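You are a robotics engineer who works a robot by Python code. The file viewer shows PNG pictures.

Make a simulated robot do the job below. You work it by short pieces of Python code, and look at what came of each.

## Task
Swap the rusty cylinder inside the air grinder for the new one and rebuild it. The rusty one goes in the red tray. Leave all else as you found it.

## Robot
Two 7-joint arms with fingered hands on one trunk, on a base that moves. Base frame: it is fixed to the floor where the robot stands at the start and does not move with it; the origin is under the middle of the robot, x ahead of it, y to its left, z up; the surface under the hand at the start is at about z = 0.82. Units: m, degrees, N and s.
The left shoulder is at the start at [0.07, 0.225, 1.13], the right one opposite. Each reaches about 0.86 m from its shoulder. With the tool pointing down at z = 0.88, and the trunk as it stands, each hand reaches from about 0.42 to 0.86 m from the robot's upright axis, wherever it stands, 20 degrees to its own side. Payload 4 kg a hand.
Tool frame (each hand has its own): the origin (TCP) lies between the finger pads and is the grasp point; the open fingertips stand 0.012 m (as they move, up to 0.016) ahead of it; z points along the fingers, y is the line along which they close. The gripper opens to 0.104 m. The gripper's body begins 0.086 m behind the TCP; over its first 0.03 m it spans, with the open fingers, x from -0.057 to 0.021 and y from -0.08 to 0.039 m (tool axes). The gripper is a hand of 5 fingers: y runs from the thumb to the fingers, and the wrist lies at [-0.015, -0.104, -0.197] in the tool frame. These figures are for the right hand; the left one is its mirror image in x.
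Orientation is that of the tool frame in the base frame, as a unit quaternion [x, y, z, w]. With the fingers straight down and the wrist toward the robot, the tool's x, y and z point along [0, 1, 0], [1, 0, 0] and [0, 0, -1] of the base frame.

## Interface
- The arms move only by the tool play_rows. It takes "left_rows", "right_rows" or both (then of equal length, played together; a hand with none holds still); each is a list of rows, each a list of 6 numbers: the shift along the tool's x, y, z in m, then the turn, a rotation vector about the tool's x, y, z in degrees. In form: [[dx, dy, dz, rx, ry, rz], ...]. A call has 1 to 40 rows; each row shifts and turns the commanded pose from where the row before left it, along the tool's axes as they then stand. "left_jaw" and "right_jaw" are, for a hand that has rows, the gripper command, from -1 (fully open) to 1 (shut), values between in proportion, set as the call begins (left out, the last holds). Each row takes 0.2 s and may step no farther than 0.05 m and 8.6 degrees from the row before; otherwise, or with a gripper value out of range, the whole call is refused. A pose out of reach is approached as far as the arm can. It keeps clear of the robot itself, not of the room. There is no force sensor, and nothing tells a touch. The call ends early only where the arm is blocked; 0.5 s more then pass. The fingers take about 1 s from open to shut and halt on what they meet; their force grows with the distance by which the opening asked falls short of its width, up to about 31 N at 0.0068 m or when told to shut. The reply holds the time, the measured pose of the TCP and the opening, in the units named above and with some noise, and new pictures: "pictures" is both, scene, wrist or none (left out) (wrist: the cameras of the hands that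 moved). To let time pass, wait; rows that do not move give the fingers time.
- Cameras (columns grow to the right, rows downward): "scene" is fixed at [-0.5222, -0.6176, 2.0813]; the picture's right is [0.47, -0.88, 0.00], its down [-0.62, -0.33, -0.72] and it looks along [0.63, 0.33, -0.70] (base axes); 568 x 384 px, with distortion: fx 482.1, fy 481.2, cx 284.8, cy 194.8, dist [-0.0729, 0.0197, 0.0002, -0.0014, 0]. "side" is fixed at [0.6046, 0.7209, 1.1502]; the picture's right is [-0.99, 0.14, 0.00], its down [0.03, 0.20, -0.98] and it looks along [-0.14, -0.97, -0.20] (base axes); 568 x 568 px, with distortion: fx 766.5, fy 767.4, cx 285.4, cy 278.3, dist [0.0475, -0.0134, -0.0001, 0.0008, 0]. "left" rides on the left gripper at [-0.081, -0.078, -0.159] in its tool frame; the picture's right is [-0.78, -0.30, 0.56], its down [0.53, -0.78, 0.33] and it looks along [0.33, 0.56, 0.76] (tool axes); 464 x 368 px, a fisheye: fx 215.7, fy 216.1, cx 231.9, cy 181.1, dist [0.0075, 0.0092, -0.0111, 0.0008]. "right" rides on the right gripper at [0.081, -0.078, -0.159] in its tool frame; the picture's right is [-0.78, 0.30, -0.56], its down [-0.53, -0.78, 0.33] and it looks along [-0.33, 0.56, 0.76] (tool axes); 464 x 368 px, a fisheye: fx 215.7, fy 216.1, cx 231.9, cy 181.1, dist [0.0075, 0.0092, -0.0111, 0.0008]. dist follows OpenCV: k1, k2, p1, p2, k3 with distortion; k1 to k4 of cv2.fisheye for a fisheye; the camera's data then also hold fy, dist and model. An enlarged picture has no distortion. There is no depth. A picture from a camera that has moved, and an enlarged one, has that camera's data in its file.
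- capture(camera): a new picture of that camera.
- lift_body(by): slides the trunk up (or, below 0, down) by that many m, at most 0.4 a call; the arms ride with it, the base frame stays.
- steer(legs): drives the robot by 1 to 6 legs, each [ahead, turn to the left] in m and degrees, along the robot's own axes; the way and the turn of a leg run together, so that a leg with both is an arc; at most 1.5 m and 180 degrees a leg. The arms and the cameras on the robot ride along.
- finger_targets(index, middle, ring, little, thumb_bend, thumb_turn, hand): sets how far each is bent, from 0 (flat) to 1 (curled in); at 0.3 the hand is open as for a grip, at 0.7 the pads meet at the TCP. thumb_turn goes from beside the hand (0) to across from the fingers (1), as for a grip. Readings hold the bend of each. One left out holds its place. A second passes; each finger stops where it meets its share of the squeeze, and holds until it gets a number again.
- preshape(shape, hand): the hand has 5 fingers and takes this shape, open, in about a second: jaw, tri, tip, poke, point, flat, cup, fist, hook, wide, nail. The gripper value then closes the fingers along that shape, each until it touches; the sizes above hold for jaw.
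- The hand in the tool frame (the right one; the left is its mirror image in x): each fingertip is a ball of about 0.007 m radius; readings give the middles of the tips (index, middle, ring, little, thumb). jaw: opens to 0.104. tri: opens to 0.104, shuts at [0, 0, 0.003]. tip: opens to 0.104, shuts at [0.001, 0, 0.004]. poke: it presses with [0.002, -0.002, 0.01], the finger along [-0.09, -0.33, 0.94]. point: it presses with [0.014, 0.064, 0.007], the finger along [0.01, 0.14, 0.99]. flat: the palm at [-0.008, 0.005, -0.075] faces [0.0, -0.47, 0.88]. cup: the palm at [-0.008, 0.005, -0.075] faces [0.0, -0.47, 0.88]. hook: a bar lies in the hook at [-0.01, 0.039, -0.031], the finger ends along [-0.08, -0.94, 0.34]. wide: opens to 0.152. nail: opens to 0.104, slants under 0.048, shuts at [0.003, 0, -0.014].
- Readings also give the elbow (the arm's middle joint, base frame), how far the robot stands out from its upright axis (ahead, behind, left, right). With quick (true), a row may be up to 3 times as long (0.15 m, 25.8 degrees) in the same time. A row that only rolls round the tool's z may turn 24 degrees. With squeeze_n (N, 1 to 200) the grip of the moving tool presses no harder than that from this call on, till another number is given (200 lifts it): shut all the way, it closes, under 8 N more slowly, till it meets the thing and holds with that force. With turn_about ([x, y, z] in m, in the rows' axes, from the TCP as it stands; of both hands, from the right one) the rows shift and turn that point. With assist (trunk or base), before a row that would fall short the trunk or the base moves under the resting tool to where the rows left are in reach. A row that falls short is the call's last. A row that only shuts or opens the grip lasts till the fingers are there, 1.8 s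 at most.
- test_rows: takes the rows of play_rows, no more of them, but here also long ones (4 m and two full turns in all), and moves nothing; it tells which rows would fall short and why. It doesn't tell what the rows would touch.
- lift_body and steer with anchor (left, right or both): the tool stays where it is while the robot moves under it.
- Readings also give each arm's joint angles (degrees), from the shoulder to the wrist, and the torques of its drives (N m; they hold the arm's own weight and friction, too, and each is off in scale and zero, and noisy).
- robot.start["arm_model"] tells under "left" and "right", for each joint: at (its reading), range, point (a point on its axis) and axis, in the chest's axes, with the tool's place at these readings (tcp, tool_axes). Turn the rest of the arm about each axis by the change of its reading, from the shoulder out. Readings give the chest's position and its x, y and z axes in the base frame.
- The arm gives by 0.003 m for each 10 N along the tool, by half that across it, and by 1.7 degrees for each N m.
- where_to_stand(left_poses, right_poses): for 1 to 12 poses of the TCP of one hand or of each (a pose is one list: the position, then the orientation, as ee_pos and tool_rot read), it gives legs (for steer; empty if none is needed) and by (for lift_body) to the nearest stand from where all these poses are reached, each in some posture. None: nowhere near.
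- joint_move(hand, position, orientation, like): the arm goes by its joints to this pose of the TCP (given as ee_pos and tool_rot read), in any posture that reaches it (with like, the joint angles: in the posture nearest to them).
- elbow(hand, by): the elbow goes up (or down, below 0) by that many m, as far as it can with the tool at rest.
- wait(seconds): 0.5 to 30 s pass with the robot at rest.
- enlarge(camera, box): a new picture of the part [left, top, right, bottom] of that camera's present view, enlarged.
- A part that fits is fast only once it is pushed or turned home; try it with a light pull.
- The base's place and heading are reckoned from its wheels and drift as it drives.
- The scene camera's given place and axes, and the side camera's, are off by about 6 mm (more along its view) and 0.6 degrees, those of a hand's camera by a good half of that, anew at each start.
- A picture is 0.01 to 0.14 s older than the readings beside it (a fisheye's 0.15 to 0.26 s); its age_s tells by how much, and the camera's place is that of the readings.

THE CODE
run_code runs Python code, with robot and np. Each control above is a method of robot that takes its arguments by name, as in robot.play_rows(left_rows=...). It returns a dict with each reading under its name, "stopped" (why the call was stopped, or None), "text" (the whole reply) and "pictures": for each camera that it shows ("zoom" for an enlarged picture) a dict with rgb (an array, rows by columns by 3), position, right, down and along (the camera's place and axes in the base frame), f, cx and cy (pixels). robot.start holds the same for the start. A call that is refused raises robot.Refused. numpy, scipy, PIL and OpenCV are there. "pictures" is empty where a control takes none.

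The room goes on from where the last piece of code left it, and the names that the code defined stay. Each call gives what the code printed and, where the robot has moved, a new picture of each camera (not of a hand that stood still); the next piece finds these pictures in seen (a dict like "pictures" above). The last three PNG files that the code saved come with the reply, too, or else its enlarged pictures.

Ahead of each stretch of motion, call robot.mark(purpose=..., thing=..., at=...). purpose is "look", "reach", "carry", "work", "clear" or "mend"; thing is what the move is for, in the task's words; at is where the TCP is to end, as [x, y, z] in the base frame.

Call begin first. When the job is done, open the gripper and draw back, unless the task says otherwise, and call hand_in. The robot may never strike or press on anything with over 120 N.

Request:
begin()

```text
The code runs in /workdir/runs/start0.
time_s: 0.0
left_ee_pos: [0.5632, 0.2587, 1.0719]
left_tool_rot: [0.707, 0.707, 0.0, 0.0]
left_finger_gap: 0.1038
left_shape: jaw
left_bend: [0.3, 0.3, 0.3, 0.3, 0.3, 0.97]
left_fingertips: [[-0.0063, 0.0583, 0.0033], [0.0115, 0.0595, 0.0041], [0.0279, 0.0597, 0.0], [0.0438, 0.0572, -0.0189], [0.0007, -0.0591, 0.0017]]
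left_joint angles: [68.0, 42.3, -31.7, 106.5, 53.3, -108.1, 36.4]
left_joint torques: [22.58, 2.18, 3.56, 0.19, -0.63, 0.64, 0.18]
left_elbow: [0.3092, 0.4415, 1.053]
right_ee_pos: [0.4755, -0.1813, 1.0807]
right_tool_rot: [0.707, 0.707, 0.0, 0.0]
right_finger_gap: 0.1037
right_shape: jaw
right_bend: [0.3, 0.3, 0.3, 0.3, 0.3, 0.97]
right_fingertips: [[0.0057, 0.058, 0.0031], [-0.0115, 0.0586, 0.0042], [-0.0283, 0.0584, 0.0007], [-0.0432, 0.0571, -0.0184], [0.0002, -0.0588, 0.0024]]
right_joint angles: [82.8, 46.2, -50.4, 124.0, -112.5, 109.1, -116.5]
right_joint torques: [11.91, -0.05, 6.58, -1.31, -0.62, -0.27, -0.09]
right_elbow: [0.3097, -0.4548, 1.1121]
trunk travel left (down, up): [-0.625, 0.315]
robot x, y, heading: [0.0, 0.0008, -0.1]
stands out: [0.638, 0.27, 0.521, 0.529]
chest position: [-0.0005, -0.0005, 1.1303]
chest axes: [[1.0, 0.0, -0.0002], [0.0, 1.0, 0.0], [0.0002, 0.0, 1.0]]
at 0 s; pictures: scene, right, left, side
```

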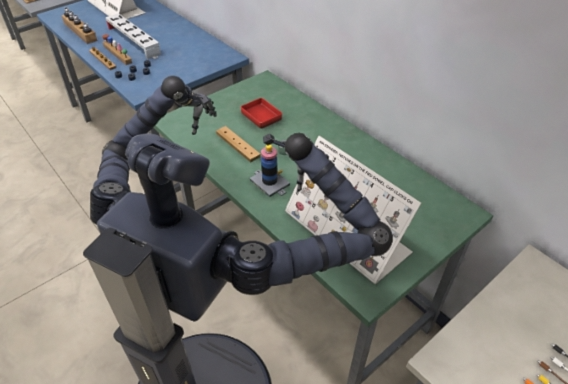

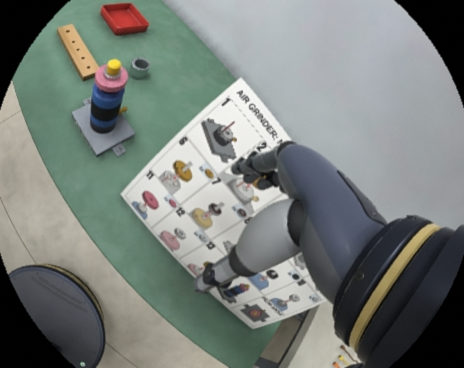

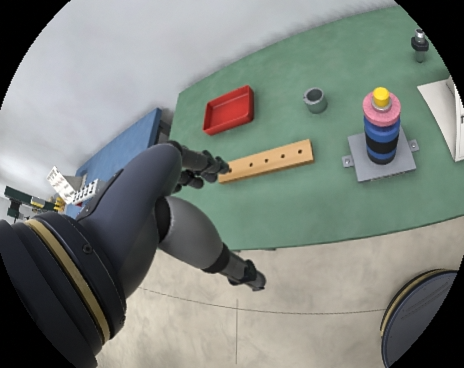

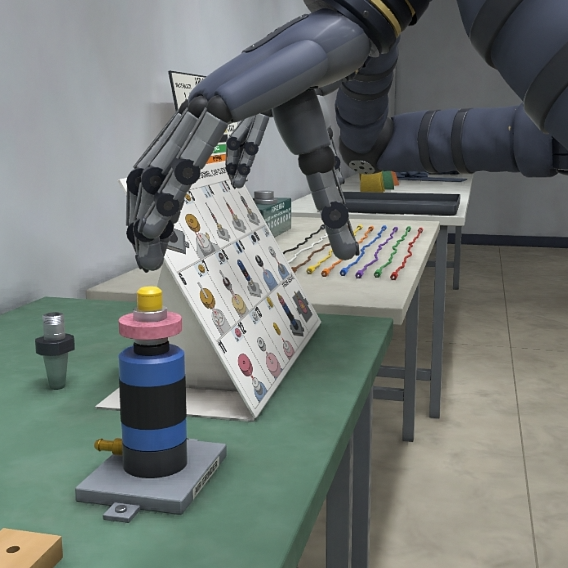

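```python
import numpy as np, cv2
from PIL import Image
print(robot.start.keys())
print(robot.start['arm_model'])
def sv(p,name,scale=1):
    im=Image.fromarray(p['rgb'])
    if scale!=1: im=im.resize((int(im.width*scale),int(im.height*scale)),Image.LANCZOS)
    im.save(name)
r=robot.enlarge(camera='scene',box=[280,125,430,290]); z1=r['pictures']['zoom']; print({k:(v if k!='rgb' else v.shape) for k,v in z1.items()})
r=robot.enlarge(camera='right',box=[110,70,330,340]); z2=r['pictures']['zoom']
r=robot.enlarge(camera='side',box=[150,160,330,420]); z3=r['pictures']['zoom']
```

```text
dict_keys(['stopped', 'text', 'time_s', 'left_ee_pos', 'left_tool_rot', 'left_finger_gap', 'left_shape', 'left_bend', 'left_fingertips', 'left_joint angles', 'left_joint torques', 'left_elbow', 'right_ee_pos', 'right_tool_rot', 'right_finger_gap', 'right_shape', 'right_bend', 'right_fingertips', 'right_joint angles', 'right_joint torques', 'right_elbow', 'trunk travel left (down, up)', 'robot x, y, heading', 'stands out', 'chest position', 'chest axes', 'pictures', 'arm_model'])
{'left': {'at': [68.03, 42.34, -31.69, 106.53, 53.27, -108.07, 36.38], 'range': [[-66.0, 170.0], [-23.0, 147.0], [-147.0, 147.0], [2.0, 144.0], [-164.0, 164.0], [-115.0, 115.0], [-172.0, 172.0]], 'point': [[0.0698, 0.155, 0.0001], [0.0698, 0.225, 0.0001], [0.1377, 0.2917, -0.0273], [0.3089, 0.4395, -0.078], [0.3679, 0.3943, -0.0093], [0.4574, 0.2754, 0.1401], [0.4905, 0.2754, 0.0961]], 'axis': [[0.0, -1.0, 0.0], [0.3739, 0.0, 0.9275], [-0.6855, -0.6736, 0.2763], [0.3351, -0.6289, -0.7016], [-0.4246, 0.5639, -0.7083], [-0.4737, -0.8051, -0.357], [-0.6019, 0.0, 0.7986]], 'slides': [False, False, False, False, False, False, False], 'tcp': [0.5618, 0.2604, -0.0572], 'tool_axes': [[0.0, 1.0, 0.0], [1.0, 0.0, 0.0001], [0.0001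, 0.0, -1.0]]}, 'right': {'at': [82.85, 46.19, -50.45, 123.99, -112.46, 109.09, -116.47], 'range': [[-66.0, 170.0], [-23.0, 147.0], [-147.0, 147.0], [2.0, 144.0], [-164.0, 164.0], [-115.0, 115.0], [-172.0, 172.0]], 'point': [[0.0698, -0.155, 0.0001], [0.0698, -0.225, 0.0001], [0.1378, -0.2965, -0.0084], [0.3091, -0.4525, -0.0171], [0.3414, -0.3746, 0.0388], [0.3707, -0.1962, 0.1473], [0.4039, -0.1962, 0.1034]], 'axis': [[0.0, -1.0, 0.0], [-0.1243, 0.0, -0.9922], [0.6869, -0.7217, -0.0861], [-0.3601, -0.4408, 0.8222], [0.1394, 0.846, 0.5147], [-0.7148, 0.4457, -0.5389], [0.602, 0.0, -0.7985]], 'slides': [False, False, False, False, False, False, False], 'tcp': [0.4752, -0.1812, -0.0499], 'tool_axes': [[-0.0001, 1.0, 0.0], [1.0, 0.0001, 0.0002], [0.0002, 0.0, -1.0]]}}
{'position': array([-0.5222, -0.6176,  2.0813]), 'right': array([ 0.4663, -0.8846,  0.    ]), 'down': array([-0.6167, -0.3251, -0.717 ]), 'along': array([ 0.6343,  0.3343, -0.6971]), 'f': 1106.0, 'cx': 121.2, 'cy': 161.8, 'age_s': 0.042, 'rgb': (383, 568, 3)}
at 0 s; pictures: 002_zoom.png, 003_zoom.png, 004_zoom.png
```

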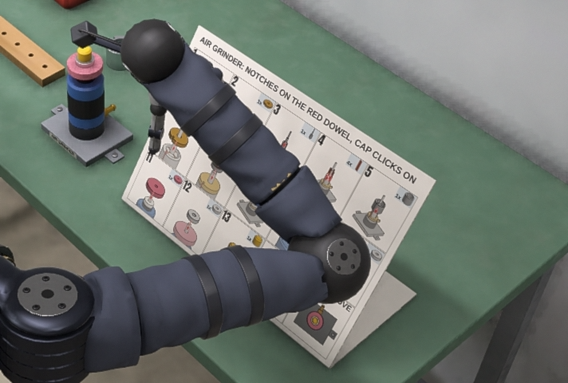

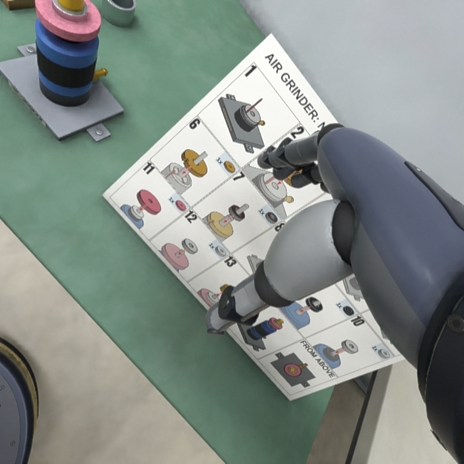

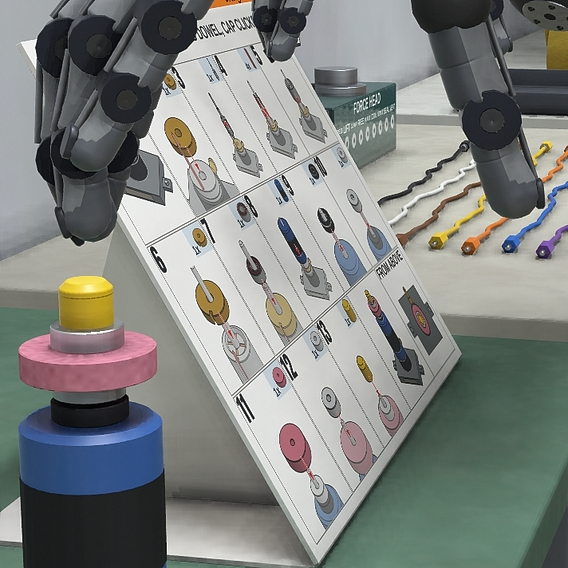

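```python
Z={}
def zoom(cam,box,name=None):
    r=robot.enlarge(camera=cam,box=[int(round(b)) for b in box]); z=r['pictures']['zoom']
    if name: Z[name]=z
    return z
zoom('side',[165,175,265,275],'a')
zoom('side',[175,240,275,340],'b')
zoom('side',[215,300,325,410],'c')
```

```text
at 0 s; pictures: 005_zoom.png, 006_zoom.png, 007_zoom.png
```

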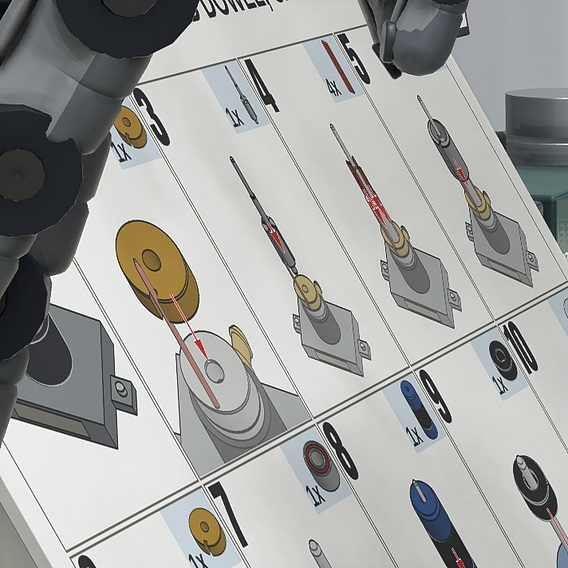

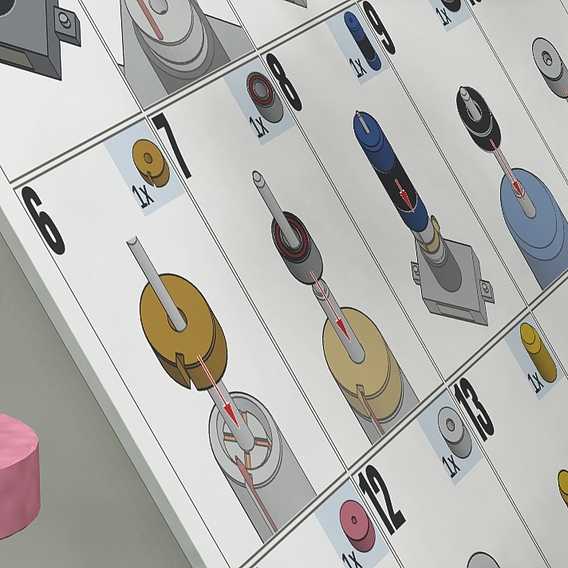

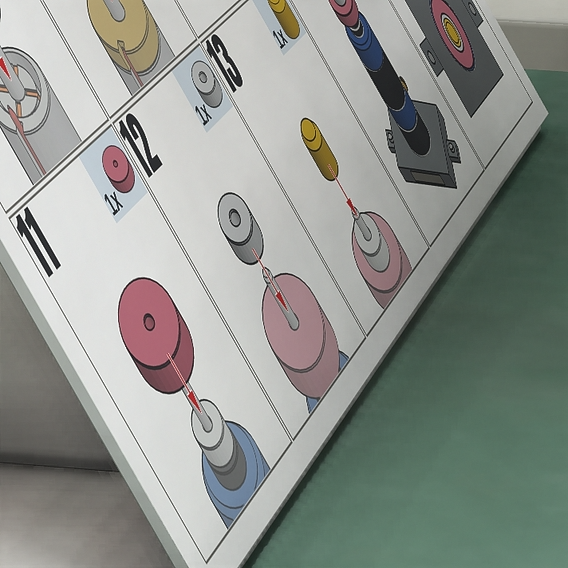

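```python
from scipy.spatial.transform import Rotation as Rot
def ray(p,u,v):
    d=np.array(p['along'])+np.array(p['right'])*(u-p['cx'])/p['f']+np.array(p['down'])*(v-p['cy'])/p['f']
    return np.array(p['position']),d/np.linalg.norm(d)
def proj(p,X):
    X=np.asarray(X,float)-np.array(p['position'])
    z=X@np.array(p['along'])
    return np.stack([p['cx']+p['f']*(X@np.array(p['right']))/z,p['cy']+p['f']*(X@np.array(p['down']))/z],-1)
def tri(rays):
    A=np.zeros((3,3));b=np.zeros(3)
    for o,d in rays:
        M=np.eye(3)-np.outer(d,d);A+=M;b+=M@o
    X=np.linalg.solve(A,b)
    return X,[float(np.linalg.norm(np.cross(X-o,d))) for o,d in rays]
def onz(p,u,v,z):
    o,d=ray(p,u,v);return o+d*(z-o[2])/d[2]
# board corners: scene zoom z1, side zoom z3
TL=tri([ray(z1,197,26),ray(z3,18,40)]);BR=tri([ray(z1,331,367),ray(z3,462,357)]);BL=tri([ray(z1,122,199),ray(z3,318,563)])
print(TL,BR,BL)
print(tri([ray(z1,197,26),ray(z2,273,34)]),tri([ray(z1,331,367),ray(z2,291,400)]),tri([ray(z1,122,199),ray(z2,103,195)]))
print({k:(v if k!='rgb' else v.shape) for k,v in z3.items()})
print({k:(v if k!='rgb' else v.shape) for k,v in z2.items()})
print({k:(v if k!='rgb' else v.shape) for k,v in robot.start['pictures']['right'].items()})
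```

```text
(array([ 0.66809223, -0.11283779,  1.09633459]), [0.006105529957610761, 0.006105529957610695]) (array([ 0.38322725, -0.45688762,  0.83582794]), [0.006154362050614501, 0.006154362050614467]) (array([ 0.52948815, -0.06146322,  0.83902637]), [0.004591688941418075, 0.004591688941418203])
(array([ 0.65477661, -0.12183277,  1.10257448]), [0.010547292127758847, 0.010547292127758434]) (array([ 0.38144167, -0.45776455,  0.84367026]), [0.0031850124969355336, 0.003185012496935321]) (array([ 0.50762867, -0.07710445,  0.8720766 ]), [0.0007987266858226642, 0.0007987266858225858])
{'position': array([0.6046, 0.7209, 1.1502]), 'right': array([-0.99  ,  0.1412,  0.    ]), 'down': array([ 0.0282,  0.1976, -0.9799]), 'along': array([-0.1383, -0.9701, -0.1996]), 'f': 1678.8, 'cx': 383.2, 'cy': 258.4, 'age_s': 0.043, 'rgb': (568, 568, 3)}
{'position': array([ 0.3957, -0.0997,  1.2407]), 'right': array([ 0.2972, -0.7751,  0.5577]), 'down': array([-0.7765, -0.5361, -0.3312]), 'along': array([ 0.5556, -0.3346, -0.7611]), 'f': 275.6, 'cx': 258.3, 'cy': 176.1, 'age_s': 0.234, 'rgb': (464, 464, 3)}
{'position': array([ 0.3957, -0.0997,  1.2407]), 'right': array([ 0.2972, -0.7751,  0.5577]), 'down': array([-0.7765, -0.5361, -0.3312]), 'along': array([ 0.5556, -0.3346, -0.7611]), 'f': 215.7, 'cx': 231.9, 'cy': 181.1, 'fy': 216.1, 'dist': array([ 0.0075,  0.0092, -0.0111,  0.0008]), 'model': 'fisheye', 'age_s': 0.234, 'rgb': (368, 464, 3)}
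at 0 s; pictures: none, as the robot has not moved
```

```python
import os
def mosaic(cam,zs,corn,W=1500,H=1050):
    # corn: corners TL,TR,BR,BL in normalised coordinates
    Hm=cv2.getPerspectiveTransform(np.float32([[0,0],[W,0],[W,H],[0,H]]),np.float32(corn))
    out=np.zeros((H,W,3),np.uint8)
    for z in zs:
        K=np.array([[z['f'],0,z['cx']],[0,z['f'],z['cy']],[0,0,1]])
        M=K@Hm
        w=cv2.warpPerspective(z['rgb'],M,(W,H),flags=cv2.INTER_CUBIC|cv2.WARP_INVERSE_MAP)
        m=cv2.warpPerspective(np.ones(z['rgb'].shape[:2],np.uint8),M,(W,H),flags=cv2.INTER_NEAREST|cv2.WARP_INVERSE_MAP)
        m=cv2.erode(m,np.ones((5,5),np.uint8))
        out[m>0]=w[m>0]
    return out
def nz(z,u,v): return [(u-z['cx'])/z['f'],(v-z['cy'])/z['f']]
TLp,BRp,BLp=TL[0],BR[0],BL[0]
TRp=TLp+BRp-BLp
print(TRp, np.linalg.norm(BRp-BLp),np.linalg.norm(TLp-BLp))
c=[nz(z3,18,40),nz(z3,*proj(z3,TRp)),nz(z3,462,357),nz(z3,318,563)]
zs=[]
for (x,y) in [(120,160),(190,160),(140,230),(210,230),(180,300),(240,260),(235,320)]:
    zs.append(zoom('side',[x,y,x+95,y+95]))
mo=mosaic('side',zs,c)
Image.fromarray(mo).save('mo.png')
```

```text
[ 0.52183134 -0.50826219  1.09313617] 0.4216194186469822 0.2967456159775264
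at 0 s; pictures: mo.png
```

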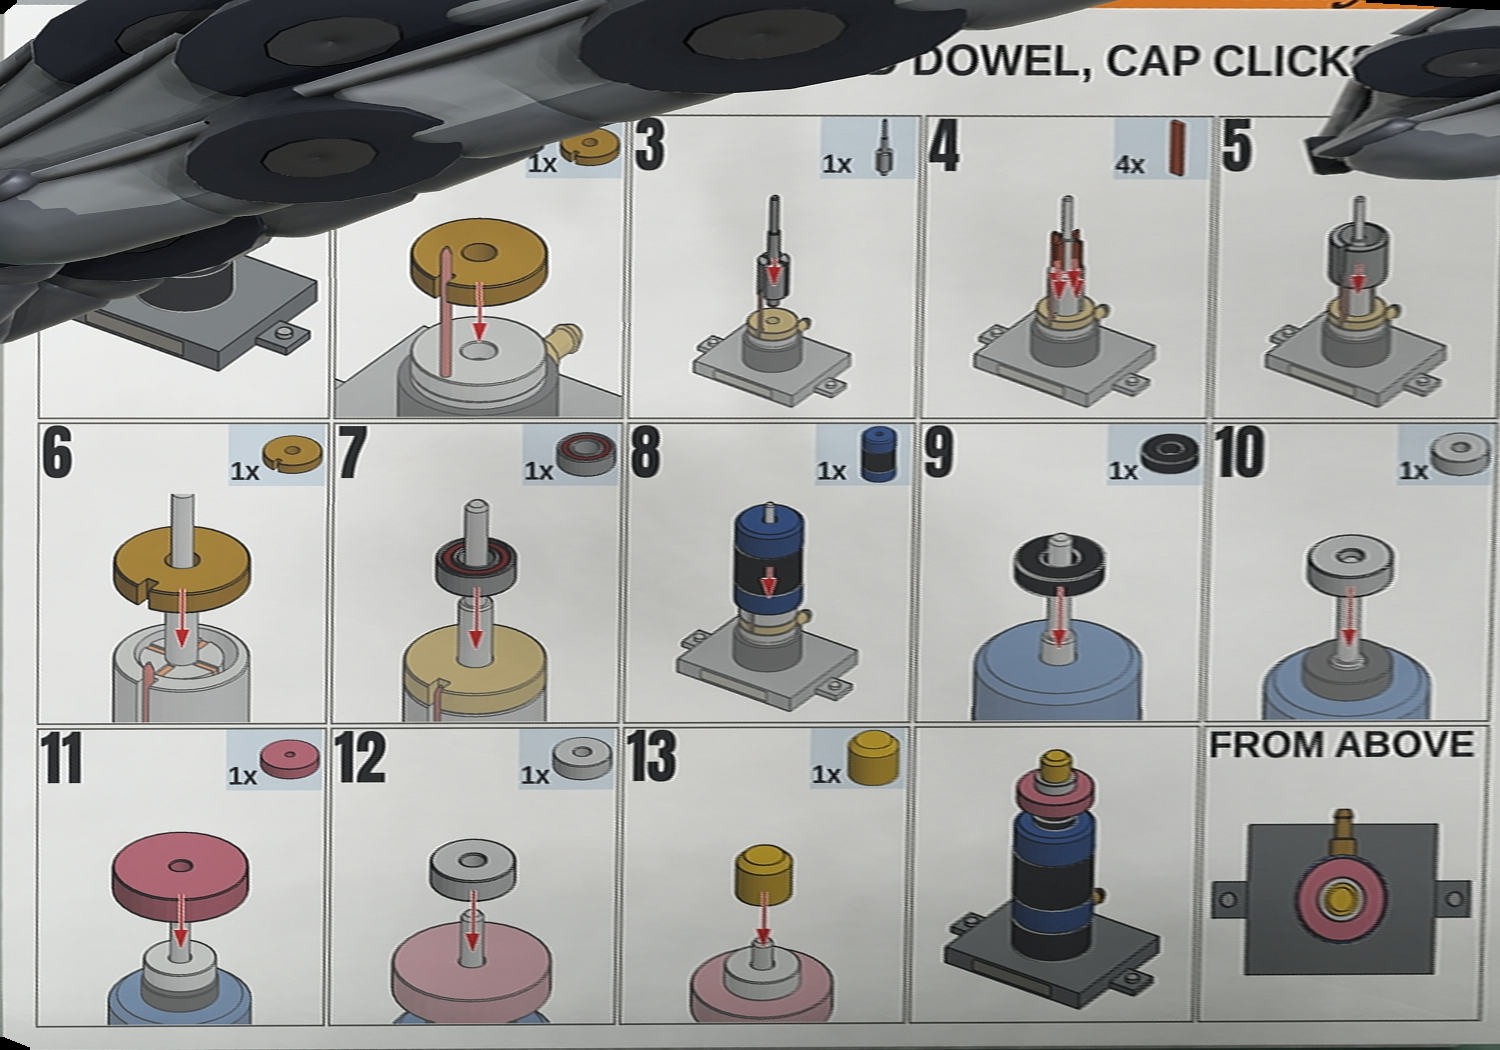

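```python
zoom('side',[60,275,260,535],'sg')
zoom('left',[290,70,440,200],'lg')
zoom('scene',[200,85,320,205],'cg')
```

```text
at 0 s; pictures: 015_zoom.png, 016_zoom.png, 017_zoom.png
```

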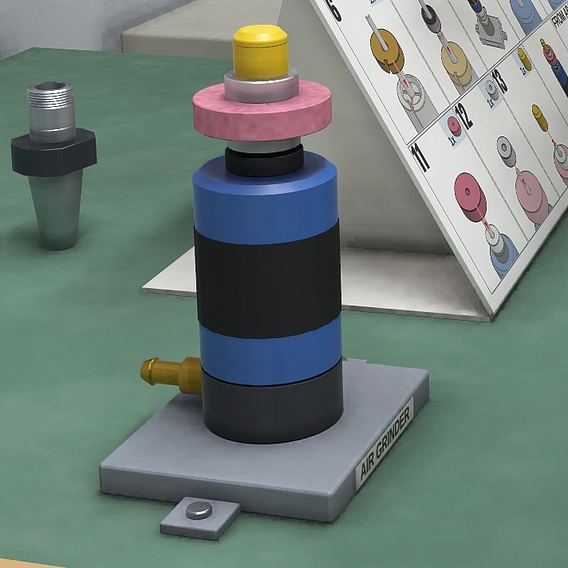

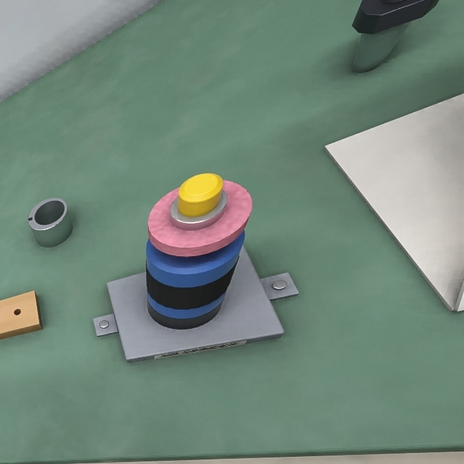

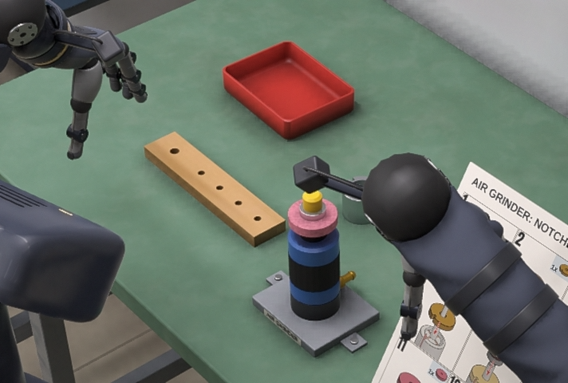

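```python
zoom('right',[45,0,175,165],'rg')
zoom('left',[190,70,340,200],'lt')
zoom('left',[290,78,340,122],'lc')
```

```text
at 0 s; pictures: 018_zoom.png, 019_zoom.png, 020_zoom.png
```

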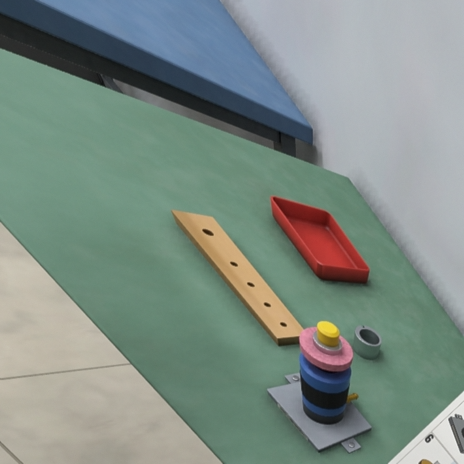

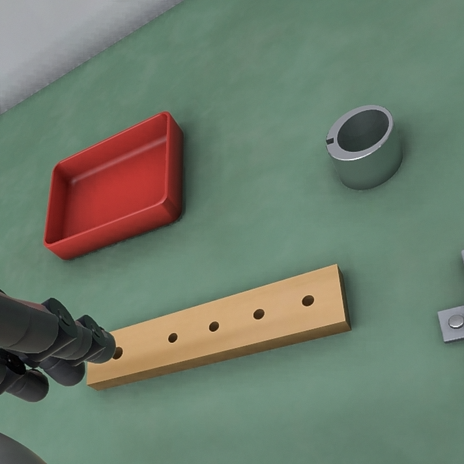

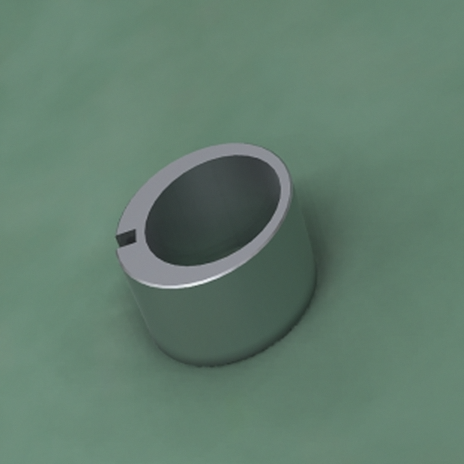

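```python
zoom('side',[103,278,198,373],'s1')
zoom('side',[105,340,200,435],'s2')
zoom('side',[70,400,230,530],'s3')
for k in ['sg','lg','cg','rg','lt','lc','s1','s2','s3']:
    print(k,{a:(np.round(v,4).tolist() if a!='rgb' else v.shape) for a,v in Z[k].items()})
```

```text
sg {'position': [0.6046, 0.7209, 1.1502], 'right': [-0.99, 0.1412, 0.0], 'down': [0.0282, 0.1976, -0.9799], 'along': [-0.1383, -0.9701, -0.1996], 'f': 1685.2, 'cx': 558.7, 'cy': 7.1, 'age_s': 0.043, 'rgb': (568, 568, 3)}
lg {'position': [0.4844, 0.1797, 1.2297], 'right': [-0.2959, -0.7758, -0.5573], 'down': [-0.7774, 0.5346, -0.3313], 'along': [0.555, 0.3352, -0.7613], 'f': 329.9, 'cx': -91.4, 'cy': 358.4, 'age_s': 0.209, 'rgb': (464, 464, 3)}
cg {'position': [-0.5222, -0.6176, 2.0813], 'right': [0.4663, -0.8846, 0.0], 'down': [-0.6167, -0.3251, -0.717], 'along': [0.6343, 0.3343, -0.6971], 'f': 1527.5, 'cx': 362.9, 'cy': 350.3, 'age_s': 0.042, 'rgb': (383, 568, 3)}
rg {'position': [0.3957, -0.0997, 1.2407], 'right': [0.2972, -0.7751, 0.5577], 'down': [-0.7765, -0.5361, -0.3312], 'along': [0.5556, -0.3346, -0.7611], 'f': 224.4, 'cx': 481.0, 'cy': 481.0, 'age_s': 0.234, 'rgb': (464, 464, 3)}
lt {'position': [0.4844, 0.1797, 1.2297], 'right': [-0.2959, -0.7758, -0.5573], 'down': [-0.7774, 0.5346, -0.3313], 'along': [0.555, 0.3352, -0.7613], 'f': 565.1, 'cx': 121.7, 'cy': 380.3, 'age_s': 0.209, 'rgb': (464, 464, 3)}
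lc {'position': [0.4844, 0.1797, 1.2297], 'right': [-0.2959, -0.7758, -0.5573], 'down': [-0.7774, 0.5346, -0.3313], 'along': [0.555, 0.3352, -0.7613], 'f': 1481.3, 'cx': -419.5, 'cy': 864.9, 'age_s': 0.209, 'rgb': (464, 464, 3)}
s1 {'position': [0.6046, 0.7209, 1.1502], 'right': [-0.99, 0.1412, 0.0], 'down': [0.0282, 0.1976, -0.9799], 'along': [-0.1383, -0.9701, -0.1996], 'f': 4593.2, 'cx': 1090.7, 'cy': 1.8, 'age_s': 0.043, 'rgb': (568, 568, 3)}
s2 {'position': [0.6046, 0.7209, 1.1502], 'right': [-0.99, 0.1412, 0.0], 'down': [0.0282, 0.1976, -0.9799], 'along': [-0.1383, -0.9701, -0.1996], 'f': 4597.2, 'cx': 1079.2, 'cy': -368.7, 'age_s': 0.043, 'rgb': (568, 568, 3)}
s3 {'position': [0.6046, 0.7209, 1.1502], 'right': [-0.99, 0.1412, 0.0], 'down': [0.0282, 0.1976, -0.9799], 'along': [-0.1383, -0.9701, -0.1996], 'f': 2732.5, 'cx': 764.6, 'cy': -377.8, 'age_s': 0.043, 'rgb': (568, 568, 3)}
at 0 s; pictures: 021_zoom.png, 022_zoom.png, 023_zoom.png
```

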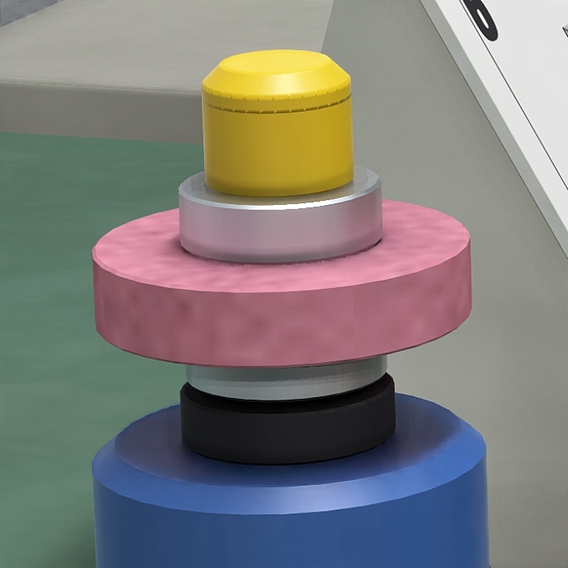

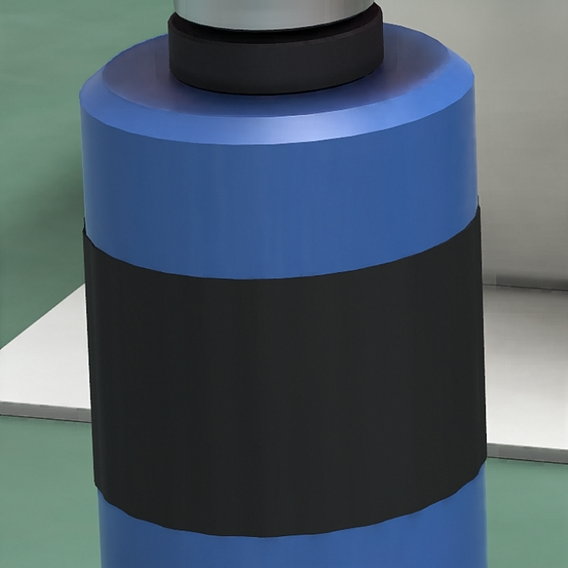

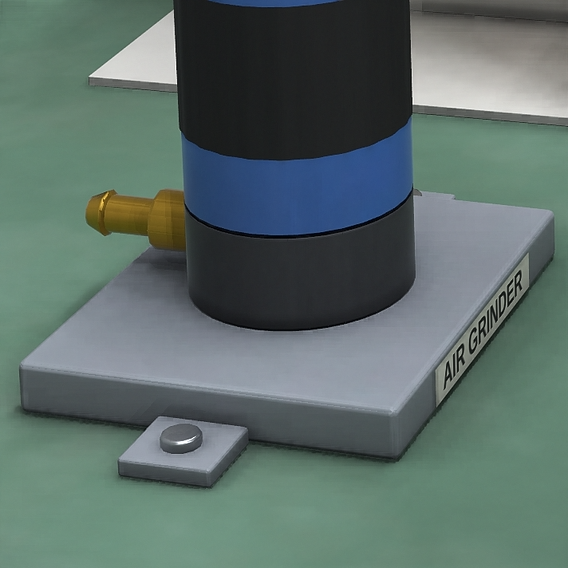

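```python
def virt(z,target=None,uv=None,f=None,size=700,up=(0,0,1)):
    # re-project a zoom to a camera that looks straight at target
    o=np.array(z['position'])
    if target is None:
        h,w=z['rgb'].shape[:2]
        d=ray(z,*(uv or (w/2,h/2)))[1]
    else:
        d=np.array(target)-o; d/=np.linalg.norm(d)
    r=np.cross(d,up); r/=np.linalg.norm(r); dn=np.cross(d,r)
    if f is None: f=z['f']*size/z['rgb'].shape[0]/max(0.3,(d@np.array(z['along'])))**1.5
    K=np.array([[z['f'],0,z['cx']],[0,z['f'],z['cy']],[0,0,1]])
    Kv=np.array([[f,0,size/2],[0,f,size/2],[0,0,1]])
    M=K@np.array([z['right'],z['down'],z['along']])@np.array([r,dn,d]).T@np.linalg.inv(Kv)
    im=cv2.warpPerspective(z['rgb'],M,(size,size),flags=cv2.INTER_CUBIC|cv2.WARP_INVERSE_MAP)
    return dict(position=o,right=r,down=dn,along=d,f=f,cx=size/2,cy=size/2,rgb=im)
def grid(p,name,step=50,scale=1,marks=None,lines=None):
    im=p['rgb'].copy()
    if scale!=1: im=cv2.resize(im,None,fx=scale,fy=scale,interpolation=cv2.INTER_CUBIC)
    im=np.ascontiguousarray(im)
    S=lambda q:((np.asarray(q)+0.5)*scale-0.5)
    if lines is not None:
        for L in lines:
            col=(255,0,255)
            if isinstance(L,tuple): L,col=L
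            cv2.polylines(im,[np.int32(np.round(S(proj(p,L))*16))],False,col,1,cv2.LINE_AA,4)
    if marks is not None:
        for m in marks:
            q=S(proj(p,m)); cv2.drawMarker(im,(int(round(q[0])),int(round(q[1]))),(255,0,0),cv2.MARKER_CROSS,9,1)
    Image.fromarray(im).save(name)
zoom('left',[338,85,425,190],'l1'); zoom('right',[65,55,140,160],'r1'); zoom('scene',[240,135,305,200],'c1')
V={}
V['l1']=virt(Z['l1'],size=800); V['r1']=virt(Z['r1'],size=800); V['c1']=virt(Z['c1'],size=800)
for k in V: grid(V[k],k+'.png')
```

```text
at 0 s; pictures: l1.png, r1.png, c1.png
```

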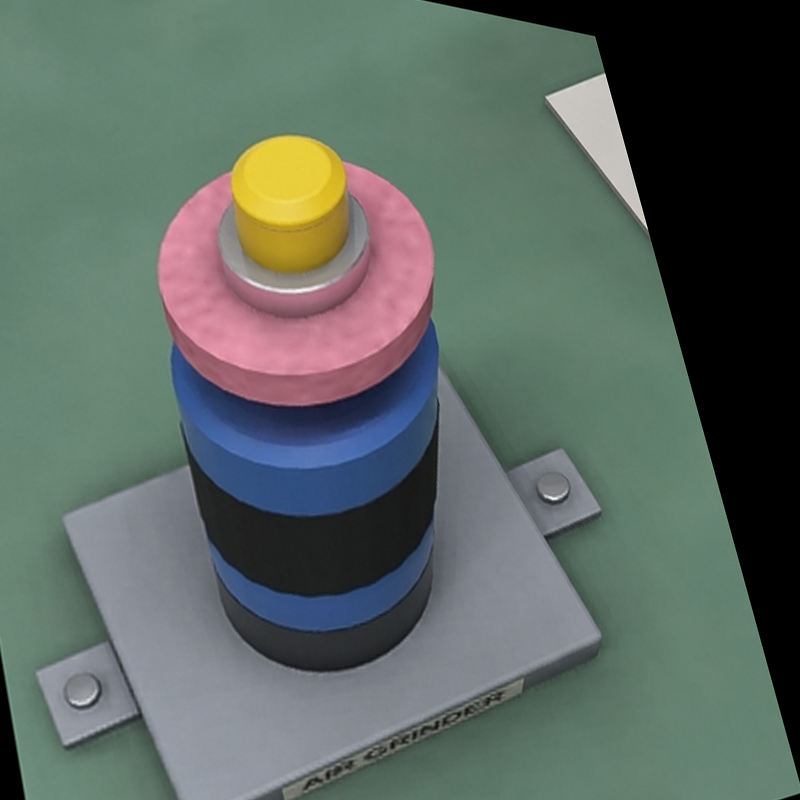

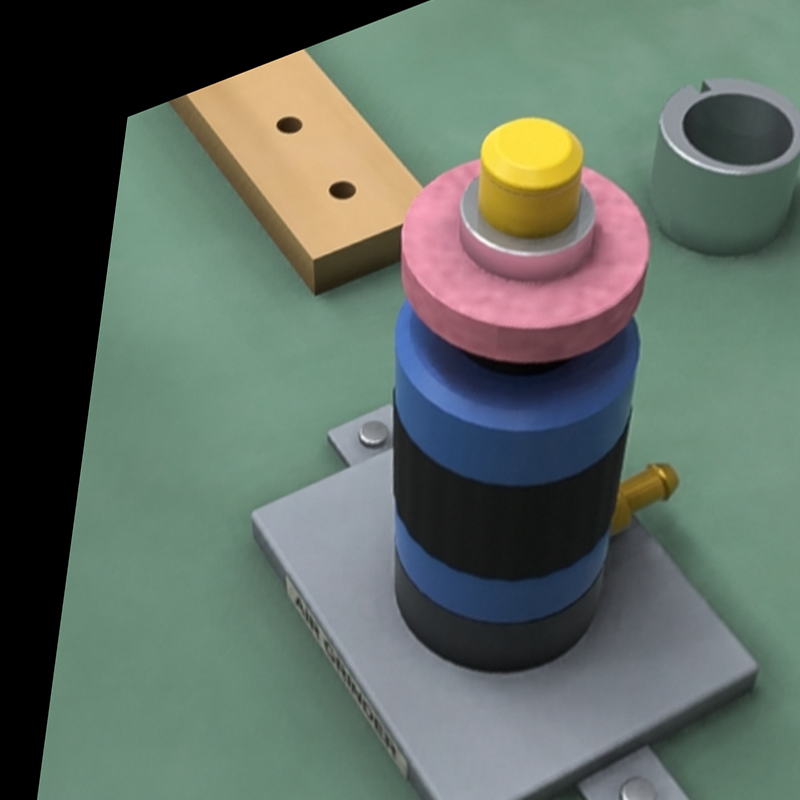

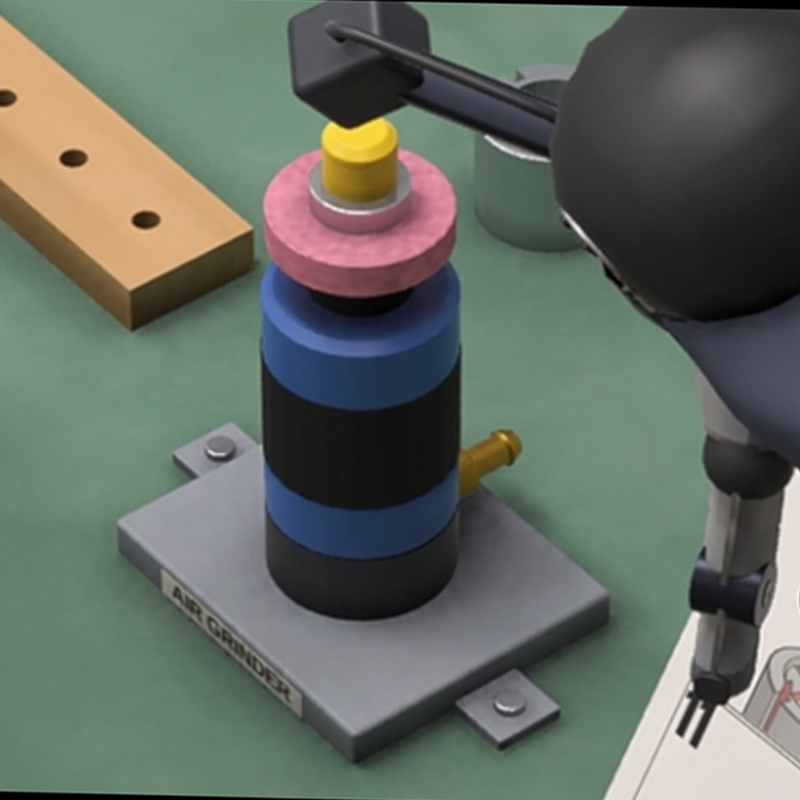

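```python
S0=robot.start
def Rq(q): return Rot.from_quat(q).as_matrix()
def tips(r,h):
    return np.array(r[h+'_ee_pos'])+np.array(r[h+'_fingertips'])@Rq(r[h+'_tool_rot']).T
def sphere(p,X,rad):
    d=np.array(X)-p['position'];d/=np.linalg.norm(d);a=np.cross(d,[0,0,1.]);a/=np.linalg.norm(a);b=np.cross(d,a)
    t=np.linspace(0,2*np.pi,40)[:,None]
    return X+rad*(a*np.cos(t)+b*np.sin(t))
zoom('side',[105,185,200,280],'sf'); zoom('side',[295,175,390,270],'st'); zoom('side',[0,473,95,568],'sr'); zoom('side',[205,100,300,195],'sf2')
ims=[]
for k,h in [('sf','left'),('st','left'),('sr','left'),('sf2','right')]:
    grid(Z[k],'t.png',lines=[sphere(Z[k],X,0.007) for X in tips(S0,h)])
    ims.append(np.array(Image.open('t.png')))
os.remove('t.png')
Image.fromarray(np.vstack([np.hstack(ims[:2]),np.hstack(ims[2:])])).save('m.png')
zoom('scene',[175,85,240,149],'cf'); grid(Z['cf'],'cf.png',scale=2,lines=[sphere(Z['cf'],X,0.007) for X in tips(S0,'left')])
```

```text
at 0 s; pictures: m.png, cf.png
```

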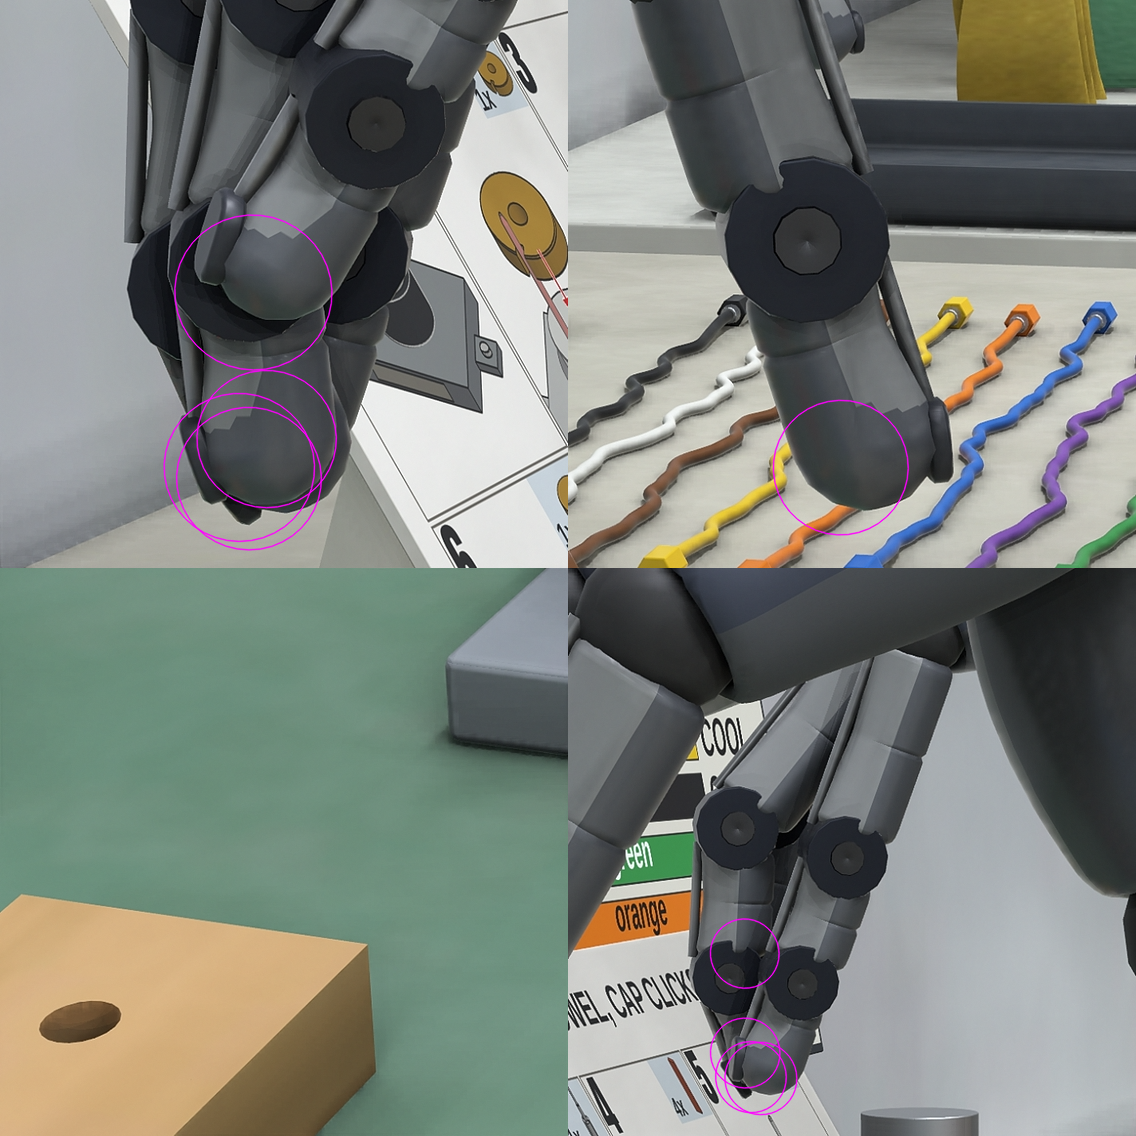

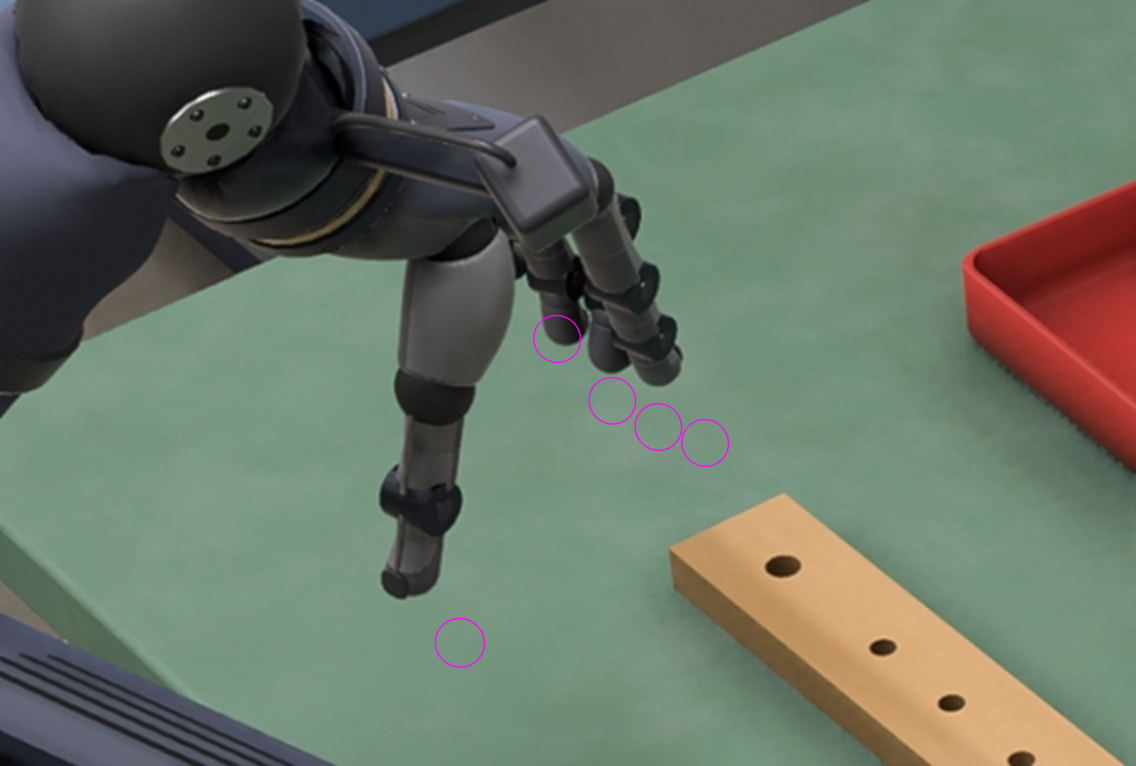

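```python
from scipy.optimize import least_squares
def camname(p):
    o=np.array(p['position'])
    if np.linalg.norm(o-[-0.5222,-0.6176,2.0813])<1e-3: return 'scene'
    if np.linalg.norm(o-[0.6046,0.7209,1.1502])<1e-3: return 'side'
    return p['cam']
for k in Z:
    if 'cam' not in Z[k]:
        o=np.array(Z[k]['position'])
        Z[k]['cam']='scene' if o[2]>2 else 'side' if o[1]>0.7 else 'left' if o[1]>0 else 'right'
for k in V: V[k]['cam']=Z[k]['cam']
Z['z1']=dict(z1,cam='scene');Z['z2']=dict(z2,cam='right');Z['z3']=dict(z3,cam='side')
CAL={c:np.zeros(6) for c in ['scene','side','left','right']}
# base camera frames: correction is given in the camera's nominal axes
def corr(p,c=None):
    c=CAL[p['cam']] if c is None else c
    A=np.array(p.get('A0',[p['right'],p['down'],p['along']]),float)  # rows: nominal axes
    u,s,vt=np.linalg.svd(A);A=u@vt
    R=A.T@Rot.from_rotvec(c[3:]).as_matrix()@A
    q=dict(p); q['position']=np.array(p['position'])+A.T@c[:3]
    B=np.array([p['right'],p['down'],p['along']],float);u,s,vt=np.linalg.svd(B);B=u@vt
    for i,k in enumerate(['right','down','along']): q[k]=R@B[i]
    return q
for k in V: V[k]['A0']=np.array([Z[k]['right'],Z[k]['down'],Z[k]['along']])
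obs=[] # (pic,name,u,v,sigma px)
def ob(p,name,u,v,s=1.5): obs.append((p,name,u,v,s))
ob(Z['s1'],'cap',276,63,2);ob(V['l1'],'cap',289,167,2);ob(V['r1'],'cap',532,146,2);ob(V['c1'],'cap',360,135,3)
ob(Z['s3'],'scL',181,434);ob(V['l1'],'scL',82,689);ob(V['r1'],'scL',373,431);ob(V['c1'],'scL',220,445)
ob(V['l1'],'scR',553,486);ob(V['r1'],'scR',638,790,2.5);ob(V['c1'],'scR',509,700)
ob(Z['s3'],'FL',393,413,3);ob(V['r1'],'FL',253,515,3);ob(V['c1'],'FL',119,523,3)
ob(Z['s3'],'BL',21,364,3);ob(V['l1'],'BL',65,517,3);ob(Z['sr'],'BL',448,660-568,4)
ob(Z['s3'],'FR',553,211,3);ob(V['l1'],'FR',600,634,3);ob(V['c1'],'FR',355,736,3)
ob(V['r1'],'BR',757,668,3);ob(V['c1'],'BR',609,594,3)
ob(V['r1'],'h1',342,190);ob(V['c1'],'h1',146,219);ob(Z['lt'],'h1',308,300.5,1);ob(Z['sr'],'h1',80,1021-568)
ob(V['r1'],'h2',289,125);ob(V['c1'],'h2',73,158);ob(Z['lt'],'h2',259,314.5,1)
ob(Z['cf'],'h4',883/2,647/2,1);ob(Z['lt'],'h4',172.5,338,1);ob(Z['rg'],'h4',234,264,1)
ob(Z['cf'],'h5',783/2,566/2,1);ob(Z['rg'],'h5',208,232,1)
ob(Z['sr'],'rk1',367,944-568);ob(V['r1'],'rk1',314,261);ob(V['c1'],'rk1',131,291)
ob(Z['sr'],'rk1b',376,1072-568);ob(V['r1'],'rk1b',316,294);ob(V['c1'],'rk1b',132,330)
ob(Z['sr'],'rk2',21,894-568);ob(V['c1'],'rk2',253,230);ob(Z['lt'],'rk2',337,264.5,1)
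ob(Z['s3'],'foot',89,78,2);ob(V['l1'],'foot',546,97,2)
ob(Z['z1'],'bBL',122,199,2);ob(Z['z3'],'bBL',318,563,3)
known={}
tl=tips(S0,'left');tr=tips(S0,'right')
known.update(Lt=tl[4],Li=tl[0],Lm=tl[1],Lr=tl[2],Ll=tl[3],Ri=tr[0])
ob(Z['st'],'Lt',295,443,10);ob(Z['sf'],'Lr',262,445,10);ob(Z['sf'],'Ll',277,262,14);ob(Z['sf2'],'Ri',204,497,5)
ob(Z['cf'],'Lt',207,286.5,2);ob(Z['cf'],'Li',328.5,181,2);ob(Z['cf'],'Lm',305,175,2);ob(Z['cf'],'Lr',281.5,161,2)
def BA(obs,known,verbose=True,extra=None):
    names=sorted({o[1] for o in obs}-set(known))
    cams=list(CAL)
    x0=[CAL[c] for c in cams]+[tri([ray(corr(o[0]),o[2],o[3]) for o in obs if o[1]==n])[0] for n in names]
    x0=np.concatenate(x0)
    sig={'scene':[.004,.004,.008]+[.007]*3,'side':[.004,.004,.008]+[.007]*3,'left':[.002,.002,.004]+[.004]*3,'right':[.002,.002,.004]+[.004]*3}
    def unpack(x):
        C={c:x[6*i:6*i+6] for i,c in enumerate(cams)};P=dict(known)
        P.update({n:x[24+3*i:27+3*i] for i,n in enumerate(names)});return C,P
    def res(x):
        C,P=unpack(x);r=[];cache={}
        for p,n,u,v,s in obs:
            if id(p) not in cache: cache[id(p)]=corr(p,C[p['cam']])
            r+=list((proj(cache[id(p)],P[n])-[u,v])/s)
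        for c in cams: r+=list(C[c]/sig[c])
        if extra: r+=list(extra(P))
        return np.array(r)
    s=least_squares(res,x0,x_scale=0.001,loss='soft_l1')
    C,P=unpack(s.x)
    if verbose:
        r=res(s.x)
        for i,o in enumerate(obs):
            if np.abs(r[2*i:2*i+2]).max()>1.3: print(o[0]['cam'],o[1],np.round(r[2*i:2*i+2]*o[4],1))
        for c in cams: print(c,np.round(C[c][:3]*1000,1),np.round(np.degrees(C[c][3:]),2))
        for n in names: print(n,np.round(P[n],4))
    return C,P
def lev(P):
    return [(P['scL'][2]-P['scR'][2])/3e-4,(P['h1'][2]-P['h5'][2])/3e-4,(P['h1'][2]-P['h4'][2])/3e-4,(P['FL'][2]-P['BR'][2])/5e-4,(P['FR'][2]-P['BL'][2])/5e-4,(P['FL'][2]-P['BL'][2])/5e-4]+list(((P['scL']+P['scR'])/2-P['cap'])[:2]/5e-4)
C,P=BA(obs,known,extra=lev); CAL.update(C)
```

```text
scene cap [ 0.7 -4.4]
scene Lt [-1.  -2.7]
scene [ 2.3 -2.3  5.5] [-0.79  0.32  0.03]
side [-2.3  1.8  2.2] [-0.06 -0.01  0.  ]
left [ 0.8  0.4 -4.1] [ 0.29  0.   -0.03]
right [ 4.4 -0.1  1.7] [-0.13  0.32  0.36]
BL [0.7002 0.0768 0.834 ]
BR [ 0.6556 -0.0323  0.8338]
FL [0.6094 0.1139 0.8338]
FR [0.5647 0.0046 0.8341]
bBL [ 0.5262 -0.0802  0.8261]
cap [0.6325 0.0412 1.0021]
foot [ 0.706  -0.1473  0.8236]
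h1 [0.7319 0.1786 0.8392]
h2 [0.7463 0.2153 0.8398]
h4 [0.7771 0.2893 0.8392]
h5 [0.7997 0.3448 0.8392]
rk1 [0.6996 0.1645 0.8389]
rk1b [0.6995 0.165  0.8214]
rk2 [0.7455 0.146  0.8391]
scL [0.6598 0.1079 0.8289]
scR [ 0.6052 -0.0254  0.8288]
at 0 s; pictures: none, as the robot has not moved
```

```python
def circ(c,r,n=73,ax=None):
    t=np.linspace(0,2*np.pi,n)[:,None]
    if ax is None: a,b=np.array([1.,0,0]),np.array([0,1.,0])
    else:
        ax=np.array(ax)/np.linalg.norm(ax);a=np.cross([0,1.,0],ax);a/=np.linalg.norm(a);b=np.cross(ax,a)
    return np.array(c)+r*(a*np.cos(t)+b*np.sin(t))
G=np.array([0.6325,0.0412])
def silh(p,uL,vL,uR,vR,ref=None):
    # radius, lateral offset and height of a level circle from its two extreme points, on a vertical axis near ref
    ref=G if ref is None else ref
    q=corr(p);out=[]
    for u,v in((uL,vL),(uR,vR)):
        o,d=ray(q,u,v);h=d[:2]/np.linalg.norm(d[:2]);t=((ref-o[:2])@h)/np.linalg.norm(d[:2]);X=o+t*d
        out.append((h[0]*(X[1]-ref[1])-h[1]*(X[0]-ref[0]),X[2]))
    return dict(r=round((out[0][0]-out[1][0])/2*1000,2),off=round((out[0][0]+out[1][0])/2*1000,2),z=round((out[0][1]+out[1][1])/2,4))
def front(p,u,v,r,ref=None):
    ref=G if ref is None else ref
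    o,d=ray(corr(p),u,v);a=d[:2]@d[:2];b=2*d[:2]@(o[:2]-ref);c=(o[:2]-ref)@(o[:2]-ref)-r*r
    t=(-b-np.sqrt(b*b-4*a*c))/2/a;return round((o+t*d)[2],4)
s1=Z['s1']
print('cap',silh(s1,202,87,352,80),front(s1,278,196,.011))
print('flange',silh(s1,178,190,382,180),front(s1,281,209,.015),front(s1,283,264,.015))
print('wheel',silh(s1,92,252,472,236),front(s1,284,292,.028),front(s1,286,366,.028))
print('fl2',silh(s1,186,378,387,372),front(s1,288,400,.015))
print('ring',silh(s1,181,402,395,392),front(s1,288,413,.016),front(s1,290,464,.016))
print('housing',silh(s1,92,468,487,450),front(s1,292,514,.029))
s2=Z['s2'];print(silh(s2,80,98,474,80),front(s2,283,280,.0295),front(s2,290,537,.0295),silh(s2,84,235,481,212))
s3=Z['s3'];print(silh(s3,185,207,413,194),front(s3,300,237,.029),front(s3,303,331,.029))
zoom('right',[122,50,160,88],'rc');zoom('left',[296,82,334,120],'lc2')
for k in['rc','lc2']:
    Z[k]['cam']='right' if k=='rc' else 'left'
    V[k]=virt(Z[k],size=700);V[k]['cam']=Z[k]['cam'];V[k]['A0']=np.array([Z[k]['right'],Z[k]['down'],Z[k]['along']]);grid(V[k],k+'.png')
```

```text
cap {'r': np.float64(11.0), 'off': np.float64(-0.06), 'z': np.float64(0.999)} 0.9845
flange {'r': np.float64(15.03), 'off': np.float64(0.01), 'z': np.float64(0.9835)} 0.9835 0.9752
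wheel {'r': np.float64(28.04), 'off': np.float64(-0.11), 'z': np.float64(0.9747)} 0.9744 0.9633
fl2 {'r': np.float64(14.92), 'off': np.float64(0.08), 'z': np.float64(0.9541)} 0.9544
ring {'r': np.float64(15.91), 'off': np.float64(-0.03), 'z': np.float64(0.9506)} 0.9527 0.9449
housing {'r': np.float64(29.43), 'off': np.float64(-0.07), 'z': np.float64(0.9412)} 0.9413
{'r': np.float64(29.33), 'off': np.float64(-0.03), 'z': np.float64(0.9412)} 0.9208 0.8809 {'r': np.float64(29.75), 'off': np.float64(-0.12), 'z': np.float64(0.9199)}
{'r': np.float64(29.25), 'off': np.float64(-0.03), 'z': np.float64(0.8582)} 0.8603 0.835
at 0 s; pictures: rc.png, lc2.png
```

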